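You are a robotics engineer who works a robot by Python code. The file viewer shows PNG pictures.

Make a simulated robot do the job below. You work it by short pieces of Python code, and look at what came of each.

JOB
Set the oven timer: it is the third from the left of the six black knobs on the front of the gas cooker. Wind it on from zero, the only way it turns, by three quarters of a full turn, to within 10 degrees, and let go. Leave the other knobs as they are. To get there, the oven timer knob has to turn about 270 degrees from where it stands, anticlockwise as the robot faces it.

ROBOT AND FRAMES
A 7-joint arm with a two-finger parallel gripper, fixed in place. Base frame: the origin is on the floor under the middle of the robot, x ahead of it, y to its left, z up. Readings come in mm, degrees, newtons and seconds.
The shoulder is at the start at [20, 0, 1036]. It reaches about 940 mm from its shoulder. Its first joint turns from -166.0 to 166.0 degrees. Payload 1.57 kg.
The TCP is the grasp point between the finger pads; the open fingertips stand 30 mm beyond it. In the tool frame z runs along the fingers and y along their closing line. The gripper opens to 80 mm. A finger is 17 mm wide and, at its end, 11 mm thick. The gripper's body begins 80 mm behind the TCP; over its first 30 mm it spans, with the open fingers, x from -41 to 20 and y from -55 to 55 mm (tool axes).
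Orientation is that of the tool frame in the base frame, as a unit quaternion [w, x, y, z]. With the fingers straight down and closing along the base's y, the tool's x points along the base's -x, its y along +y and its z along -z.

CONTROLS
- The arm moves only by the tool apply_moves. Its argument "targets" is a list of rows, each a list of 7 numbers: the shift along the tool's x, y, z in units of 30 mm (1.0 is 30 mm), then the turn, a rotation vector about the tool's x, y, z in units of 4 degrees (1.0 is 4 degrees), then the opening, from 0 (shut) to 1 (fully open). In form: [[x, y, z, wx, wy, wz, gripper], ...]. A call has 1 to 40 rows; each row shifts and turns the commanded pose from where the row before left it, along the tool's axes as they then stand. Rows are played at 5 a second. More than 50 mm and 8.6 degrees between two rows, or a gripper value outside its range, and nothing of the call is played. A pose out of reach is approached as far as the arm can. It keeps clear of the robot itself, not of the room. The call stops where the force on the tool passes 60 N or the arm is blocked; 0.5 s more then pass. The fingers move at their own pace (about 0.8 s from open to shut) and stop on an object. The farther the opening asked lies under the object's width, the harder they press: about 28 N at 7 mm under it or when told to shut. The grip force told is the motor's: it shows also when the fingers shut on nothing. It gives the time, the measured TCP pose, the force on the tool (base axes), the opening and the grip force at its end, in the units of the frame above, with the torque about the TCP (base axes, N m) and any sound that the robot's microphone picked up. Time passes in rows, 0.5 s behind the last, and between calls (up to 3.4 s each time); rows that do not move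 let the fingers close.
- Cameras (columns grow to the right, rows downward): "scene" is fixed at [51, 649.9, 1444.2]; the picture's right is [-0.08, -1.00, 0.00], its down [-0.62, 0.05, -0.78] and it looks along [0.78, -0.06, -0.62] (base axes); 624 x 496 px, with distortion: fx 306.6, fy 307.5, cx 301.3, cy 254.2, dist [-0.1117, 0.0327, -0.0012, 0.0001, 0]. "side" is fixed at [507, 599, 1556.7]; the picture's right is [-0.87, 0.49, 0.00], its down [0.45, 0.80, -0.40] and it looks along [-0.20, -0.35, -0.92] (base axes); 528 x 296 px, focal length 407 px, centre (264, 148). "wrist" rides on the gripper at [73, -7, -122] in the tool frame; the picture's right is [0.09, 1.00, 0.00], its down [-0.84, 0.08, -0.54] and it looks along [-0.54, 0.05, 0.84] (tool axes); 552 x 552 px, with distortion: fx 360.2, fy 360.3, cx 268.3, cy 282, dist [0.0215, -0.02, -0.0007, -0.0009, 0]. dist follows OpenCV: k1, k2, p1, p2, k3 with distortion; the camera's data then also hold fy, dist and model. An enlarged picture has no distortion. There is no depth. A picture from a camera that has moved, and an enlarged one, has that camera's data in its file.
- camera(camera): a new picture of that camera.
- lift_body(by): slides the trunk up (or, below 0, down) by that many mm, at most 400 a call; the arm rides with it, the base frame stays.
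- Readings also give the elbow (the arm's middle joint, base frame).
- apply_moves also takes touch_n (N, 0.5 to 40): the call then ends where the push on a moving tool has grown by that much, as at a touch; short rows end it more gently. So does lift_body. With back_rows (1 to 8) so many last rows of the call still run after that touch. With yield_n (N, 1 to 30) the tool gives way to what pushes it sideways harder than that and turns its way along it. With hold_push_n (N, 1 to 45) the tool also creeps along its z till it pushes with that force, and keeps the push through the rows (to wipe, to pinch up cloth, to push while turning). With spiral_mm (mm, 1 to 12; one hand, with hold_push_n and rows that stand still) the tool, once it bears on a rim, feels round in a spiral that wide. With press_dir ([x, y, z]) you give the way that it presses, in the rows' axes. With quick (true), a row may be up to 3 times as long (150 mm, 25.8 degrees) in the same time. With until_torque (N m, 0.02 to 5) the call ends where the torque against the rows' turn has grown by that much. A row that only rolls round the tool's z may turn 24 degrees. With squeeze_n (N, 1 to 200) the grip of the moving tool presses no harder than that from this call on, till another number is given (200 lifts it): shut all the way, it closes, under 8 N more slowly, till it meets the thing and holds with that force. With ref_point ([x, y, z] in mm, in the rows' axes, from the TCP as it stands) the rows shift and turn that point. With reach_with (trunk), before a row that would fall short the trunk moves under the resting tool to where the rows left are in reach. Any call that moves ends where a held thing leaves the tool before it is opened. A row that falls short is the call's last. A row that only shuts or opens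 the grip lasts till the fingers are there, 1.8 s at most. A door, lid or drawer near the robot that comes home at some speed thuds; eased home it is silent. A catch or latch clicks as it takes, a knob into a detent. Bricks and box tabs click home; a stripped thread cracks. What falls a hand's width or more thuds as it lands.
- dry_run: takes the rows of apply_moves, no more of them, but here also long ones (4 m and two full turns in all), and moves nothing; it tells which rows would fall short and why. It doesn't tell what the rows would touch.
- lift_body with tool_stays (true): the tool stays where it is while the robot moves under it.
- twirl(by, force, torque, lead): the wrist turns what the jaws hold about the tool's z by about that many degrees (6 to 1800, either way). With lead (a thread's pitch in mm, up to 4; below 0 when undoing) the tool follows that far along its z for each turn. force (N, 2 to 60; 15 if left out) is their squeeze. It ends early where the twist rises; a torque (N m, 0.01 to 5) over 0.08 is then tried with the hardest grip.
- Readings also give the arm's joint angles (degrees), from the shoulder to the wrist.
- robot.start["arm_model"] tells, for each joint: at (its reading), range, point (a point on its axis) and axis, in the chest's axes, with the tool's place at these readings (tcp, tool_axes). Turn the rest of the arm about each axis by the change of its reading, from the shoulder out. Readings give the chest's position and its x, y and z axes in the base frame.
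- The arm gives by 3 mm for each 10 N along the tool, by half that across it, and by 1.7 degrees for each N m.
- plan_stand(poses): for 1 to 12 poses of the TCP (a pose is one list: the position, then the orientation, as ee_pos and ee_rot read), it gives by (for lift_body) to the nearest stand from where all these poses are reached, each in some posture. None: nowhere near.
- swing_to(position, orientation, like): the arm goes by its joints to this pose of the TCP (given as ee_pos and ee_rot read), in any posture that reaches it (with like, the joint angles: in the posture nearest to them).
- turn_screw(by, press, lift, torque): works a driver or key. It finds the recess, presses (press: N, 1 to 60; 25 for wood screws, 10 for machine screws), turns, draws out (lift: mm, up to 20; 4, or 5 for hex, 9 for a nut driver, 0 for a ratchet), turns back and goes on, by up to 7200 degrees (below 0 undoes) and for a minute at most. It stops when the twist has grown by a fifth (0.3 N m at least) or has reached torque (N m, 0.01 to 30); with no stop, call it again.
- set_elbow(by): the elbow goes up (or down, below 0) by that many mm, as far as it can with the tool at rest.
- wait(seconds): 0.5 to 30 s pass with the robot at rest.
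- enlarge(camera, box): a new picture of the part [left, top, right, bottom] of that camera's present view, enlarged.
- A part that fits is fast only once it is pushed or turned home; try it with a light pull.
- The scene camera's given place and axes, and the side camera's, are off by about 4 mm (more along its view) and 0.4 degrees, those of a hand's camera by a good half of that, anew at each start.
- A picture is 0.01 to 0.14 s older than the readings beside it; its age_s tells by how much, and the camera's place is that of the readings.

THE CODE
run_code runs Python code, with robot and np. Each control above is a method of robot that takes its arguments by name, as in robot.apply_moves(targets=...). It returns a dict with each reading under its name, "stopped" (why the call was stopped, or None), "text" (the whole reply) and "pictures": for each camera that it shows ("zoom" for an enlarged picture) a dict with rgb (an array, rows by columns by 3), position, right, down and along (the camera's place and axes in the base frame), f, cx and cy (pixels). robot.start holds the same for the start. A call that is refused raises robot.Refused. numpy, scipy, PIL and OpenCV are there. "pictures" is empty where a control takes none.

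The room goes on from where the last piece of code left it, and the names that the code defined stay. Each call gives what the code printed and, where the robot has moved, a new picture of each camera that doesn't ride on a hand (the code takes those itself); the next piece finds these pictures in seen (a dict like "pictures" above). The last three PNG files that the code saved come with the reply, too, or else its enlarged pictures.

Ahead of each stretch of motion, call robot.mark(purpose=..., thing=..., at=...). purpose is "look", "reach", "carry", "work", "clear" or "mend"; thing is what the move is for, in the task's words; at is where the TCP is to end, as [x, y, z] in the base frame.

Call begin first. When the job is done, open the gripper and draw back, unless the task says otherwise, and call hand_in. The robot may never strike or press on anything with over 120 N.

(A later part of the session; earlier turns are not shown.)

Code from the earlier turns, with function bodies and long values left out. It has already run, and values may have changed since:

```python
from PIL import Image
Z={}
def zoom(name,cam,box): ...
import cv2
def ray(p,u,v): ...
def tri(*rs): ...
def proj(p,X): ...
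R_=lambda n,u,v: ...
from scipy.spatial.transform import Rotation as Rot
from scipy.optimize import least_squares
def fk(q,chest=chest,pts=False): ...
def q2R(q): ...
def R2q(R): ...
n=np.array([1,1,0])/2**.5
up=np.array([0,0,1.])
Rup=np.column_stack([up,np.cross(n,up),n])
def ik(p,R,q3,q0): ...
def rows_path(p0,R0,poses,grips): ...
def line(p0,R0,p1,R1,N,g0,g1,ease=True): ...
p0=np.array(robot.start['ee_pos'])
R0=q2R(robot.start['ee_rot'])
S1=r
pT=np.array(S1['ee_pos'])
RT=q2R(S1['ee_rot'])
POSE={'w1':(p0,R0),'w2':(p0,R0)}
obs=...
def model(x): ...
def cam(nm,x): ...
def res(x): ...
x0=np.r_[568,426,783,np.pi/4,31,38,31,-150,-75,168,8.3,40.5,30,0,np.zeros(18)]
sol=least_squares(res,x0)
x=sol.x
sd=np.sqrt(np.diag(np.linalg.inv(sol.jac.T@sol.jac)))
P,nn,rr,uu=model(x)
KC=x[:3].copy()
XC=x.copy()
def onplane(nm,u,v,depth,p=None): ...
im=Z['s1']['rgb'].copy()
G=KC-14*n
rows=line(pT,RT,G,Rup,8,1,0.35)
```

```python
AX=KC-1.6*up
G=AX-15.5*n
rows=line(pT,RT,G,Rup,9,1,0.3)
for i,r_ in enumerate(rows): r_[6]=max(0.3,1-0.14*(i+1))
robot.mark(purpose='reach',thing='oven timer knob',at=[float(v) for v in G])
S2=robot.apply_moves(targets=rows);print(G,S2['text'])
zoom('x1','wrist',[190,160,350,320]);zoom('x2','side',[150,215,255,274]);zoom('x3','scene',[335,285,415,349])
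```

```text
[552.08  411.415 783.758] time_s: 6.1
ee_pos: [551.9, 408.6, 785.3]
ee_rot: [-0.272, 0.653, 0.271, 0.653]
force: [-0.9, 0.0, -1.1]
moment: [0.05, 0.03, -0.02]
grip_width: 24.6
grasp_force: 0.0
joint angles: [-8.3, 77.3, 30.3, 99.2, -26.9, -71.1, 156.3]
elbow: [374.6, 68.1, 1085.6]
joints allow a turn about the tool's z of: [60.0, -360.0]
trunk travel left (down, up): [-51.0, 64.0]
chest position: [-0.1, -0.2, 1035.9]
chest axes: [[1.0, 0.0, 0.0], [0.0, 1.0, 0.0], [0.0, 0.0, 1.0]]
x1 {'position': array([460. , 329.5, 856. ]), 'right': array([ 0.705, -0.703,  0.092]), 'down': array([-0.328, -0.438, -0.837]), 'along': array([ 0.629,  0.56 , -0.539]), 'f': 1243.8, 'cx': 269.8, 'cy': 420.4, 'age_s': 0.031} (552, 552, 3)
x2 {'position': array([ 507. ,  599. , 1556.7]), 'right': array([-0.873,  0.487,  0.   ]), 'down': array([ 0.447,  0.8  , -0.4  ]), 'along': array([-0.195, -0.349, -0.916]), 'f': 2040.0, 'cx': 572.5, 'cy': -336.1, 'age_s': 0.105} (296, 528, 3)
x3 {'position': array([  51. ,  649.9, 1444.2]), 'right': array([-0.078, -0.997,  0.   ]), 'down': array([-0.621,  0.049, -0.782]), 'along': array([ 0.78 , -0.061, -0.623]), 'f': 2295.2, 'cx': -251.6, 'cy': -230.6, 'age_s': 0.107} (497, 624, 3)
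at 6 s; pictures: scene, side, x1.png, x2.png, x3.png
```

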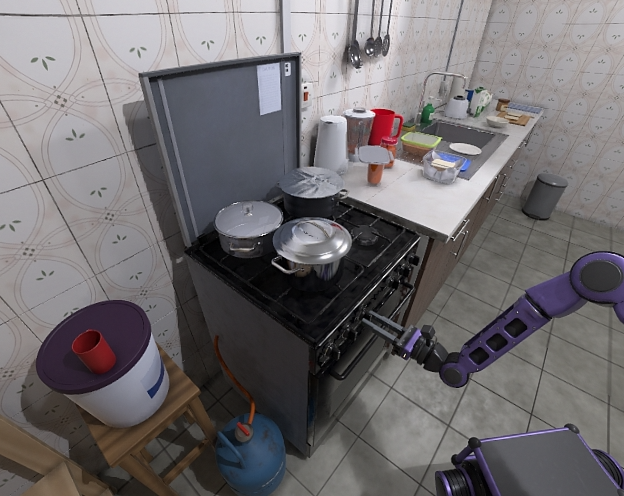

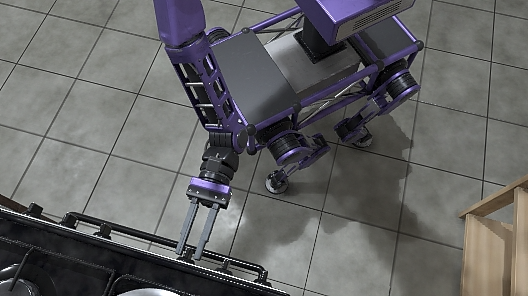

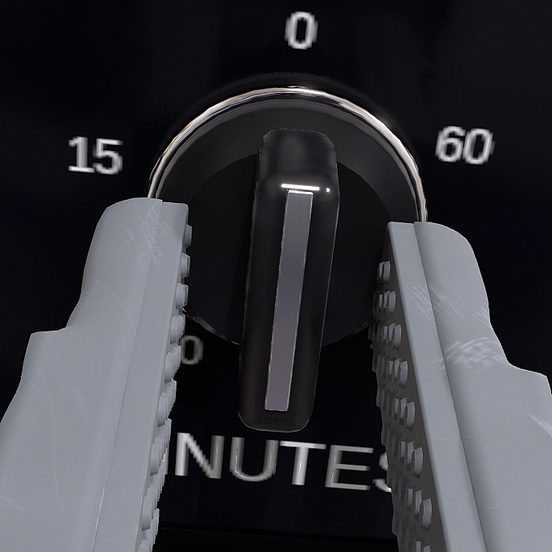

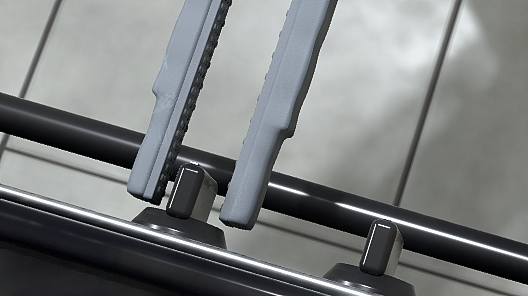

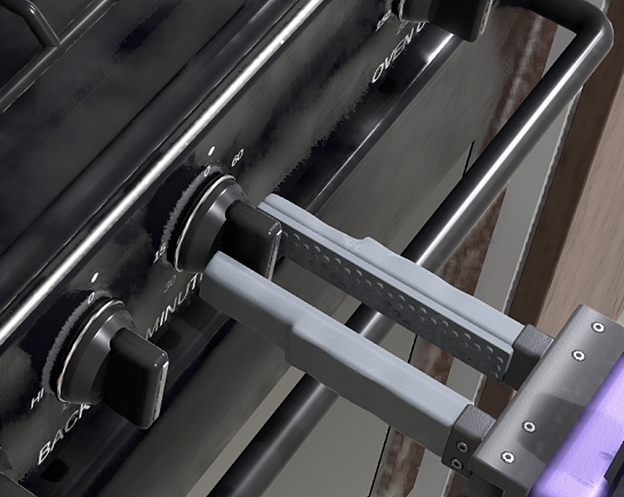

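```python
c=robot.camera(camera='wrist');print({k:v for k,v in c.items() if k!='pictures'})
p=zoom('wx','wrist',[190,160,350,320])
B0=np.column_stack([Z['w3'][k] for k in ('right','down','along')])
Bt=RT.T@B0;ct=RT.T@(Z['w3']['position']-pT)
def tool_from_cam(p):
    B=np.column_stack([p[k] for k in ('right','down','along')]);R=Rot.from_matrix(B@Bt.T).as_matrix();return p['position']-R@ct,R
pp,RR=tool_from_cam(p);print(pp,RR,'axis in tool',RR.T@(AX-pp))
print(proj(cam('wx',XC),P['t3']),proj(cam('wx',XC),P['b3']))
```

```text
{'stopped': None, 'text': 'taken', 'taken': ''}
wx {'position': array([460. , 329.5, 856. ]), 'right': array([ 0.705, -0.703,  0.092]), 'down': array([-0.328, -0.438, -0.837]), 'along': array([ 0.629,  0.56 , -0.539]), 'f': 1243.8, 'cx': 269.8, 'cy': 420.4, 'age_s': 0.031} (552, 552, 3)
[551.942 410.656 784.014] [[-0.     0.707  0.707]
 [-0.002 -0.707  0.707]
 [ 1.    -0.001  0.002]] axis in tool [-0.286 -0.443 16.134]
[292.23  192.291] [269.294 408.768]
at 6 s; pictures: wx.png
```

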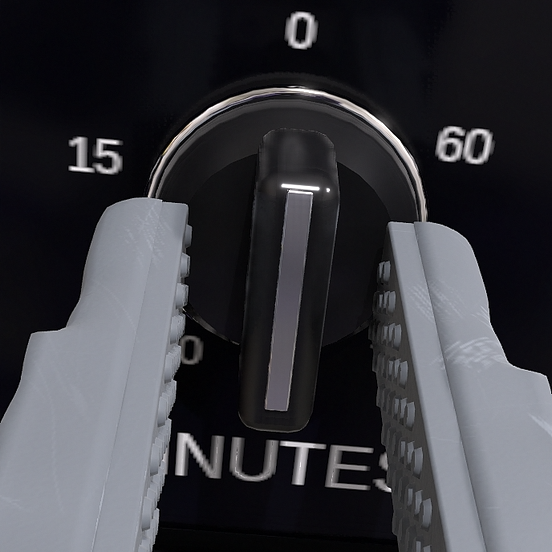

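```python
robot.mark(purpose='work',thing='oven timer knob',at=[float(v) for v in G])
S3=robot.apply_moves(targets=[[0,0,0,0,0,0,0]]);print(S3['text'])
zoom('wg','wrist',[190,160,350,320]);zoom('sg','scene',[335,285,415,349])
```

```text
time_s: 6.7
ee_pos: [552.1, 408.4, 785.4]
ee_rot: [-0.27, 0.653, 0.27, 0.654]
force: [-0.6, -0.4, 0.4]
mean force: [0.14, 0.12, 0.11]
moment: [-0.02, 0.0, -0.04]
grip_width: 10.0
grasp_force: 27.6
joint angles: [-8.2, 77.3, 30.3, 99.2, -26.9, -71.1, 156.3]
elbow: [374.6, 68.1, 1085.6]
joints allow a turn about the tool's z of: [60.0, -360.0]
trunk travel left (down, up): [-51.0, 64.0]
chest position: [-0.1, -0.2, 1035.8]
chest axes: [[1.0, 0.0, 0.0], [0.0, 1.0, 0.0], [0.0, 0.0, 1.0]]
wg {'position': array([460.2, 329.3, 856.1]), 'right': array([ 0.704, -0.704,  0.092]), 'down': array([-0.328, -0.438, -0.837]), 'along': array([ 0.629,  0.56 , -0.539]), 'f': 1243.8, 'cx': 269.8, 'cy': 420.4, 'age_s': 0.028} (552, 552, 3)
sg {'position': array([  51. ,  649.9, 1444.2]), 'right': array([-0.078, -0.997,  0.   ]), 'down': array([-0.621,  0.049, -0.782]), 'along': array([ 0.78 , -0.061, -0.623]), 'f': 2295.2, 'cx': -251.6, 'cy': -230.6, 'age_s': 0.104} (497, 624, 3)
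at 7 s; pictures: scene, side, wg.png, sg.png
```

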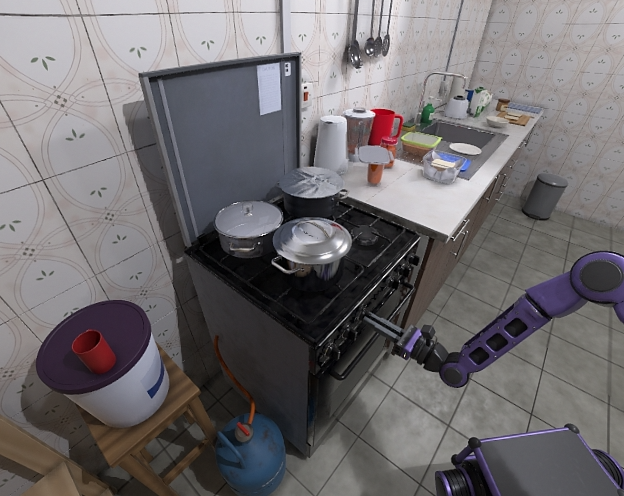

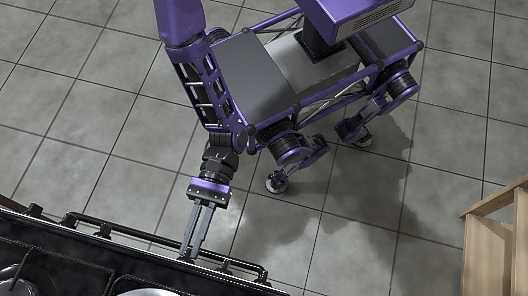

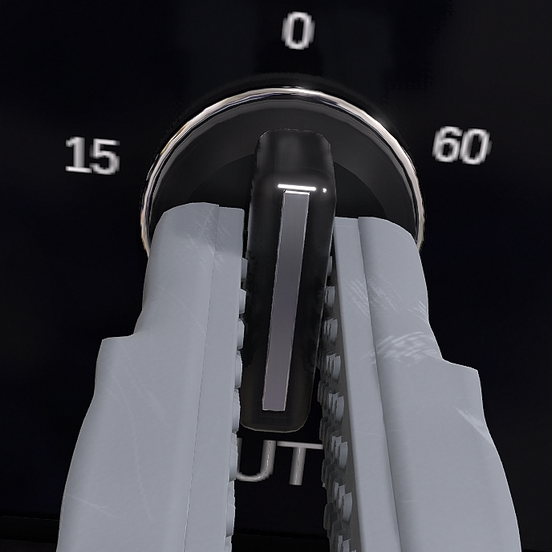

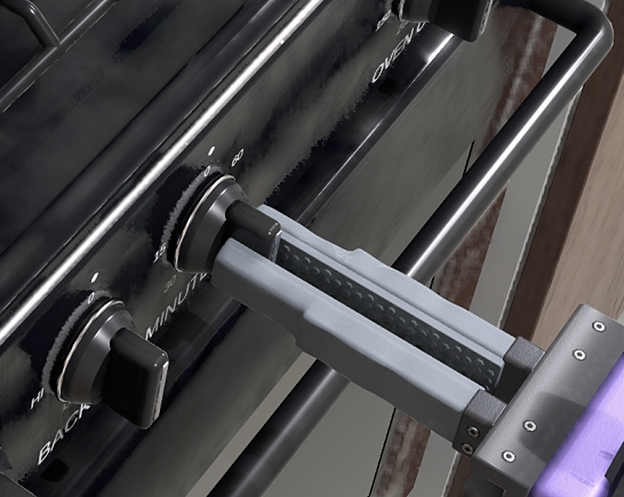

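```python
steps=np.array([3,7]+[11]*22+[8,5,3,2],float);print(steps.sum())
rows=[[0,0,0,0,0,float(-s/4),0] for s in steps]
d=robot.dry_run(targets=rows);print(d['text'])
assert 'every row' in d['text']
S4=robot.apply_moves(targets=rows,until_torque=0.8);print(S4['text'])
print('roll',np.degrees(Rot.from_matrix(q2R(S3['ee_rot']).T@q2R(S4['ee_rot'])).as_rotvec()))
zoom('wt','wrist',[190,160,350,320]);zoom('st','scene',[335,285,415,349])
c=robot.camera(camera='wrist');Z['wF']=c['pictures']['wrist'];Image.fromarray(Z['wF']['rgb']).save('wF.png')
```

```text
270.0
every row is in reach
time_s: 12.6
ee_pos: [552.2, 411.1, 785.2]
ee_rot: [0.653, -0.653, 0.272, -0.271]
force: [2.1, -0.5, 3.2]
moment: [-0.09, 0.13, -0.05]
grip_width: 10.0
grasp_force: 27.8
joint angles: [-74.8, 89.8, -49.2, 99.1, 19.4, -76.3, -41.7]
elbow: [142.1, 339.6, 1014.6]
joints allow a turn about the tool's z of: [330.0, -160.0]
trunk travel left (down, up): [-51.0, 64.0]
chest position: [-0.2, -0.3, 1036.7]
chest axes: [[1.0, 0.0, 0.0001], [0.0, 1.0, 0.0001], [-0.0001, -0.0001, 1.0]]
roll [-0.122 -0.044 90.106]
wt {'position': array([516.1, 273.1, 790. ]), 'right': array([ 0.064, -0.065, -0.996]), 'down': array([-0.975,  0.21 , -0.076]), 'along': array([ 0.215,  0.976, -0.05 ]), 'f': 1243.8, 'cx': 269.8, 'cy': 420.4, 'age_s': 0.022} (552, 552, 3)
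st {'position': array([  51. ,  649.9, 1444.2]), 'right': array([-0.078, -0.997,  0.   ]), 'down': array([-0.621,  0.049, -0.782]), 'along': array([ 0.78 , -0.061, -0.623]), 'f': 2295.2, 'cx': -251.6, 'cy': -230.6, 'age_s': 0.098} (497, 624, 3)
at 13 s; pictures: scene, side, wt.png, st.png, wF.png
```

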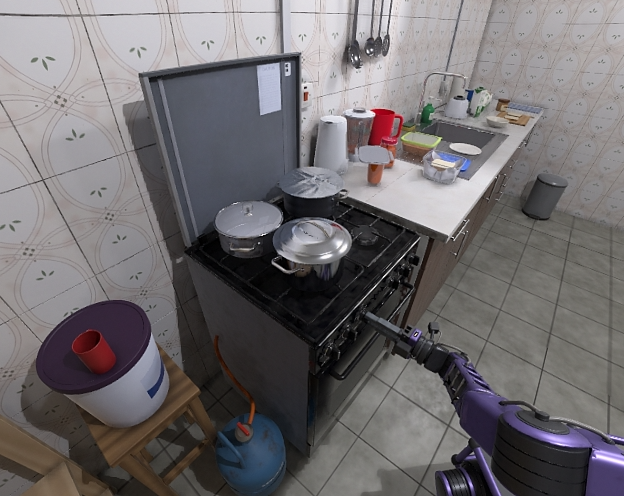

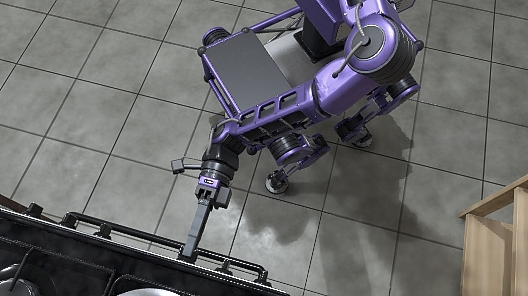

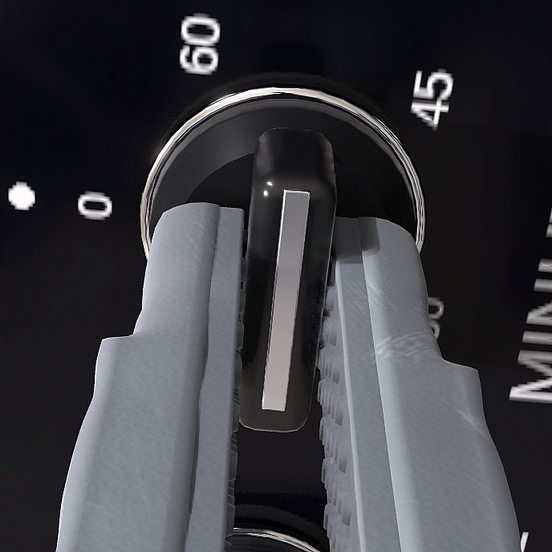

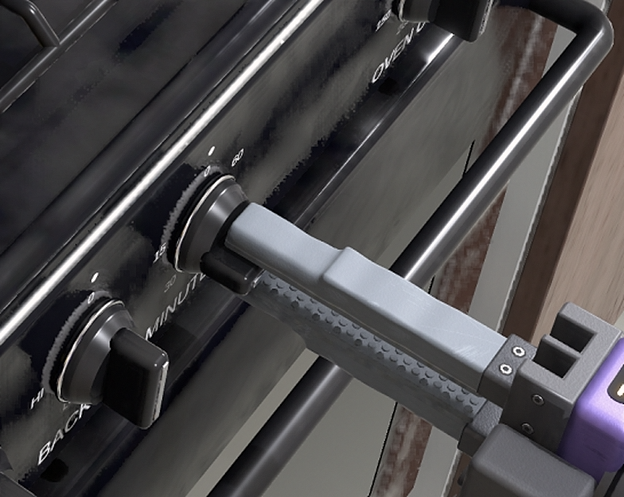

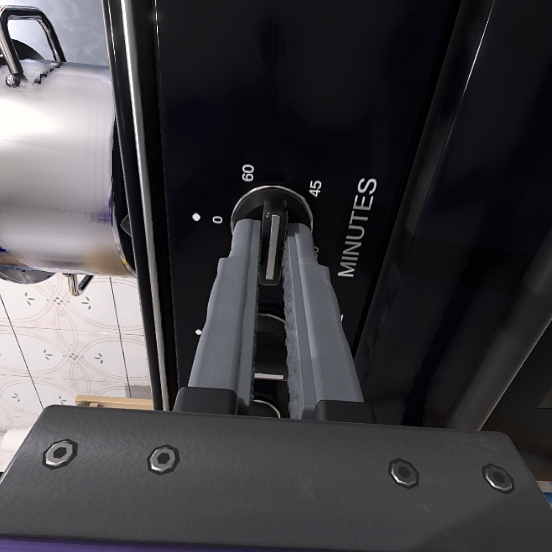

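```python
robot.mark(purpose='clear',thing='oven timer knob',at=[float(v) for v in (G-120*n)])
rows=[[0,0,0,0,0,0,0.4]]+[[0,0,s/30,0,0,0,g] for s,g in zip([8,16,22,24,22,18,10],[.45,.55,.7,.85,1,1,1])]
d=robot.dry_run(targets=rows);print(d['text'])
assert 'every row' in d['text']
S5=robot.apply_moves(targets=rows);print(S5['text'])
zoom('we','wrist',[205,105,335,235]);zoom('se','scene',[305,245,435,375])
c=robot.camera(camera='wrist');Image.fromarray(c['pictures']['wrist']['rgb']).save('wE.png')
```

```text
every row is in reach
time_s: 14.4
ee_pos: [563.8, 421.4, 779.5]
ee_rot: [-0.653, 0.653, -0.27, 0.271]
force: [-3.9, -4.3, -2.0]
moment: [0.08, -0.07, 0.0]
grip_width: 54.8
grasp_force: 0.1
joint angles: [-73.4, 90.4, -49.1, 95.4, 19.2, -74.2, -42.7]
elbow: [150.4, 335.8, 1010.2]
joints allow a turn about the tool's z of: [330.0, -160.0]
trunk travel left (down, up): [-52.0, 63.0]
chest position: [-0.2, -0.3, 1036.6]
chest axes: [[1.0, 0.0, 0.0002], [0.0, 1.0, 0.0002], [-0.0002, -0.0002, 1.0]]
stops so far: 1, the hardest at 70 N
stopped in row 5: the force on the tool passed its limit at 70 N (the readings are from after the stop); the commanded pose is now the measured one
we {'position': array([526.6, 284.9, 786.9]), 'right': array([ 0.066, -0.065, -0.996]), 'down': array([-0.975,  0.209, -0.079]), 'along': array([ 0.213,  0.976, -0.05 ]), 'f': 1531.4, 'cx': 268.6, 'cy': 749.9, 'age_s': 0.027} (552, 552, 3)
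se {'position': array([  51. ,  649.9, 1444.2]), 'right': array([-0.078, -0.997,  0.   ]), 'down': array([-0.621,  0.049, -0.782]), 'along': array([ 0.78 , -0.061, -0.623]), 'f': 1131.2, 'cx': 48.7, 'cy': 34.0, 'age_s': 0.103} (497, 624, 3)
at 14 s; hardest force stop 70 N; pictures: scene, side, we.png, se.png, wE.png
```

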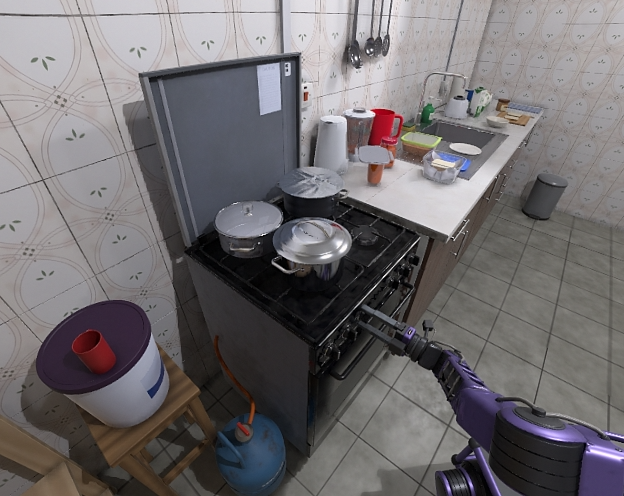

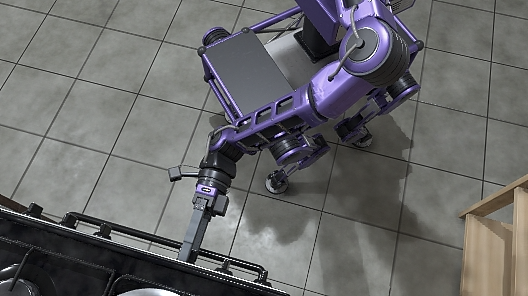

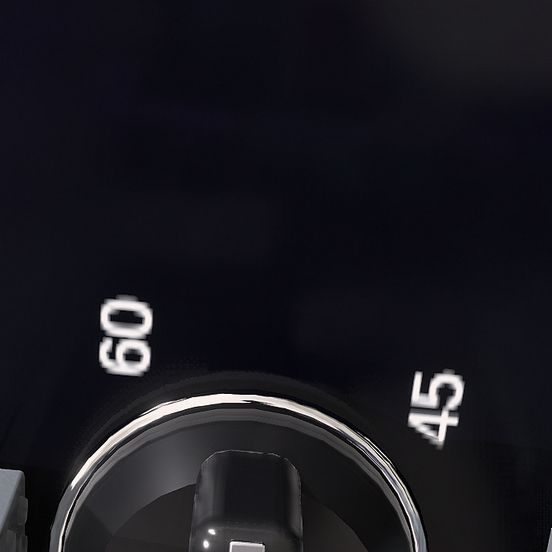

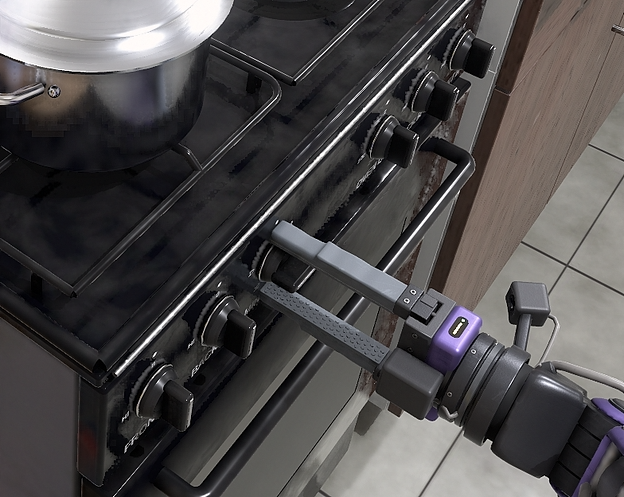

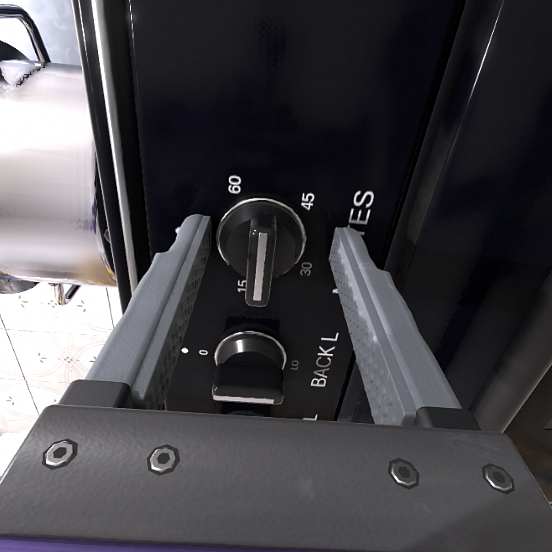

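```python
p5=np.array(S5['ee_pos']);R5=q2R(S5['ee_rot'])
g=S5['grip_width']/80
rows=[[0,0,-s/30,0,0,0,gg] for s,gg in zip([10,18,24,26,24,18,10],[g,g,g,.85,1,1,1])]
end=p5+R5@np.array([0,0,30*sum(r[2] for r in rows)]);print(end,(AX-end)@n)
assert (AX-end)@n>120
d=robot.dry_run(targets=rows);print(d['text'])
assert 'every row' in d['text']
robot.mark(purpose='mend',thing='oven timer knob',at=[float(v) for v in end])
S6=robot.apply_moves(targets=rows);print(S6['text'])
zoom('we','wrist',[200,120,330,250]);zoom('se','scene',[300,230,440,390])
c=robot.camera(camera='wrist');Image.fromarray(c['pictures']['wrist']['rgb']).save('wE.png')
```

```text
[471.872 329.481 779.43 ] 130.1523583792863
every row is in reach
time_s: 16.3
ee_pos: [469.7, 330.3, 780.6]
ee_rot: [-0.649, 0.657, -0.272, 0.271]
force: [0.1, -0.4, 0.0]
moment: [0.0, -0.01, -0.03]
grip_width: 79.8
grasp_force: 0.1
joint angles: [-79.3, 89.8, -44.9, 119.1, 23.1, -92.6, -38.6]
elbow: [109.7, 349.4, 1013.2]
joints allow a turn about the tool's z of: [340.0, -100.0]
trunk travel left (down, up): [-52.0, 63.0]
chest position: [1.0, 0.3, 1035.8]
chest axes: [[1.0, 0.0, 0.0], [0.0, 1.0, 0.0], [0.0, 0.0, 1.0]]
stops so far: 1, the hardest at 70 N
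we {'position': array([434.6, 193.2, 787.2]), 'right': array([ 0.06 , -0.072, -0.996]), 'down': array([-0.975,  0.209, -0.074]), 'along': array([ 0.214,  0.975, -0.057]), 'f': 1530.4, 'cx': 289.8, 'cy': 686.2, 'age_s': 0.018} (552, 552, 3)
se {'position': array([  51. ,  649.9, 1444.2]), 'right': array([-0.078, -0.997,  0.   ]), 'down': array([-0.621,  0.049, -0.782]), 'along': array([ 0.78 , -0.061, -0.623]), 'f': 915.1, 'cx': 97.5, 'cy': 73.4, 'age_s': 0.061} (497, 624, 3)
at 16 s; pictures: scene, side, we.png, se.png, wE.png
```

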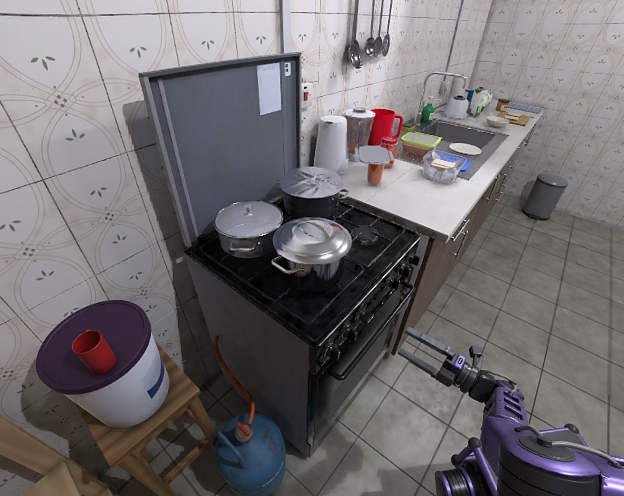

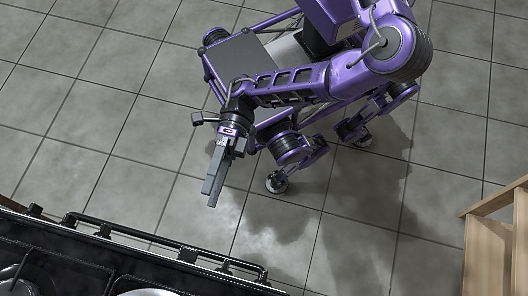

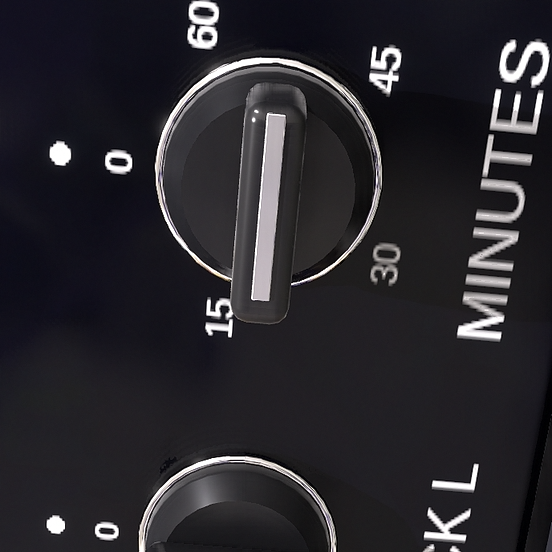

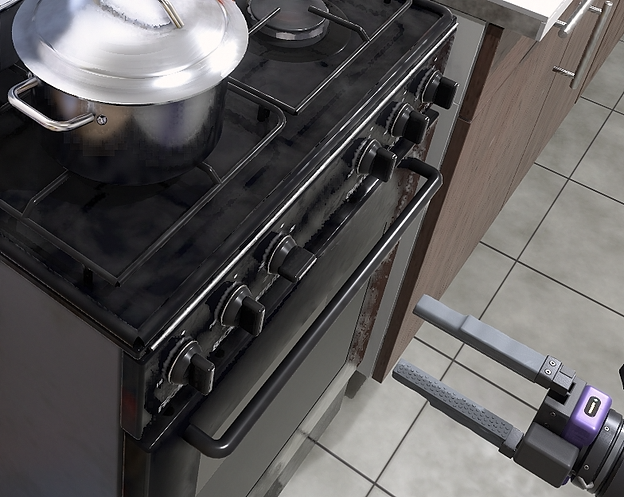

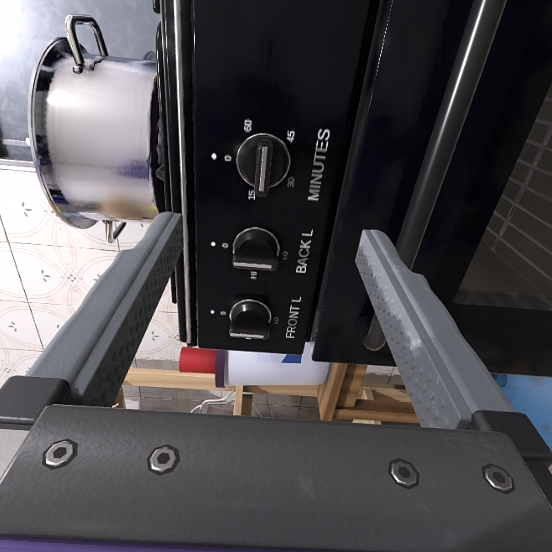

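```python
ang=lambda v:np.degrees(np.arctan2(-v[0],v[1]))%360
print('start',ang(onplane('w3',286,277,0)-onplane('w3',266,491,0)),'end',ang(onplane('we',276,114,0)-onplane('we',260,300,0)),'dots line',ang(onplane('we',60,153,31)-onplane('we',56,524,31)))
df=np.abs(cv2.GaussianBlur(Z['se']['rgb'],(3,3),0).astype(int)-cv2.GaussianBlur(Z['a']['rgb'],(3,3),0).astype(int))
Image.fromarray(np.clip(df*4,0,255).astype(np.uint8)).save('df.png')
df=np.abs(cv2.GaussianBlur(seen['scene']['rgb'],(3,3),0).astype(int)-cv2.GaussianBlur(robot.start['pictures']['scene']['rgb'],(3,3),0).astype(int))
Image.fromarray(np.clip(df*4,0,255).astype(np.uint8)).save('df2.png')
```

```text
start 0.17796367023840157 end 269.8302340398059 dots line 269.94204158629674
at 16 s; pictures: df.png, df2.png
```

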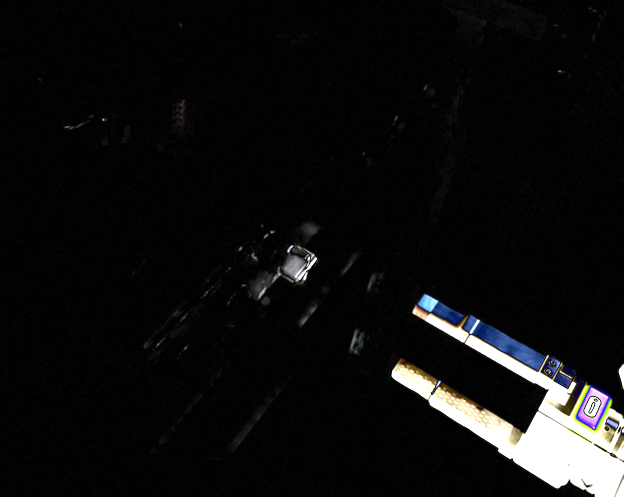

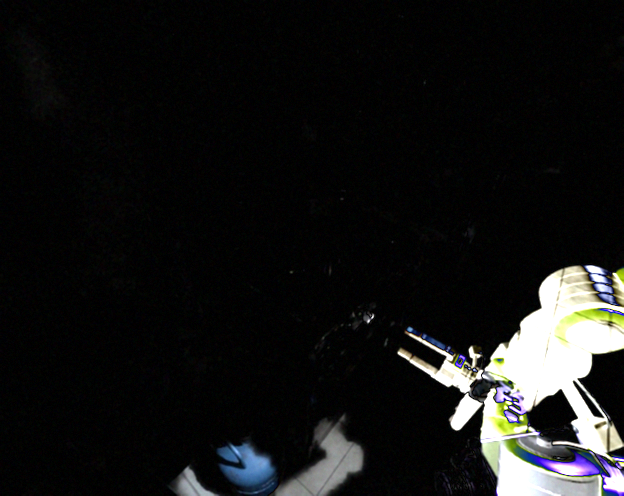

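Request:
hand_in()

```text
Handed in.
```

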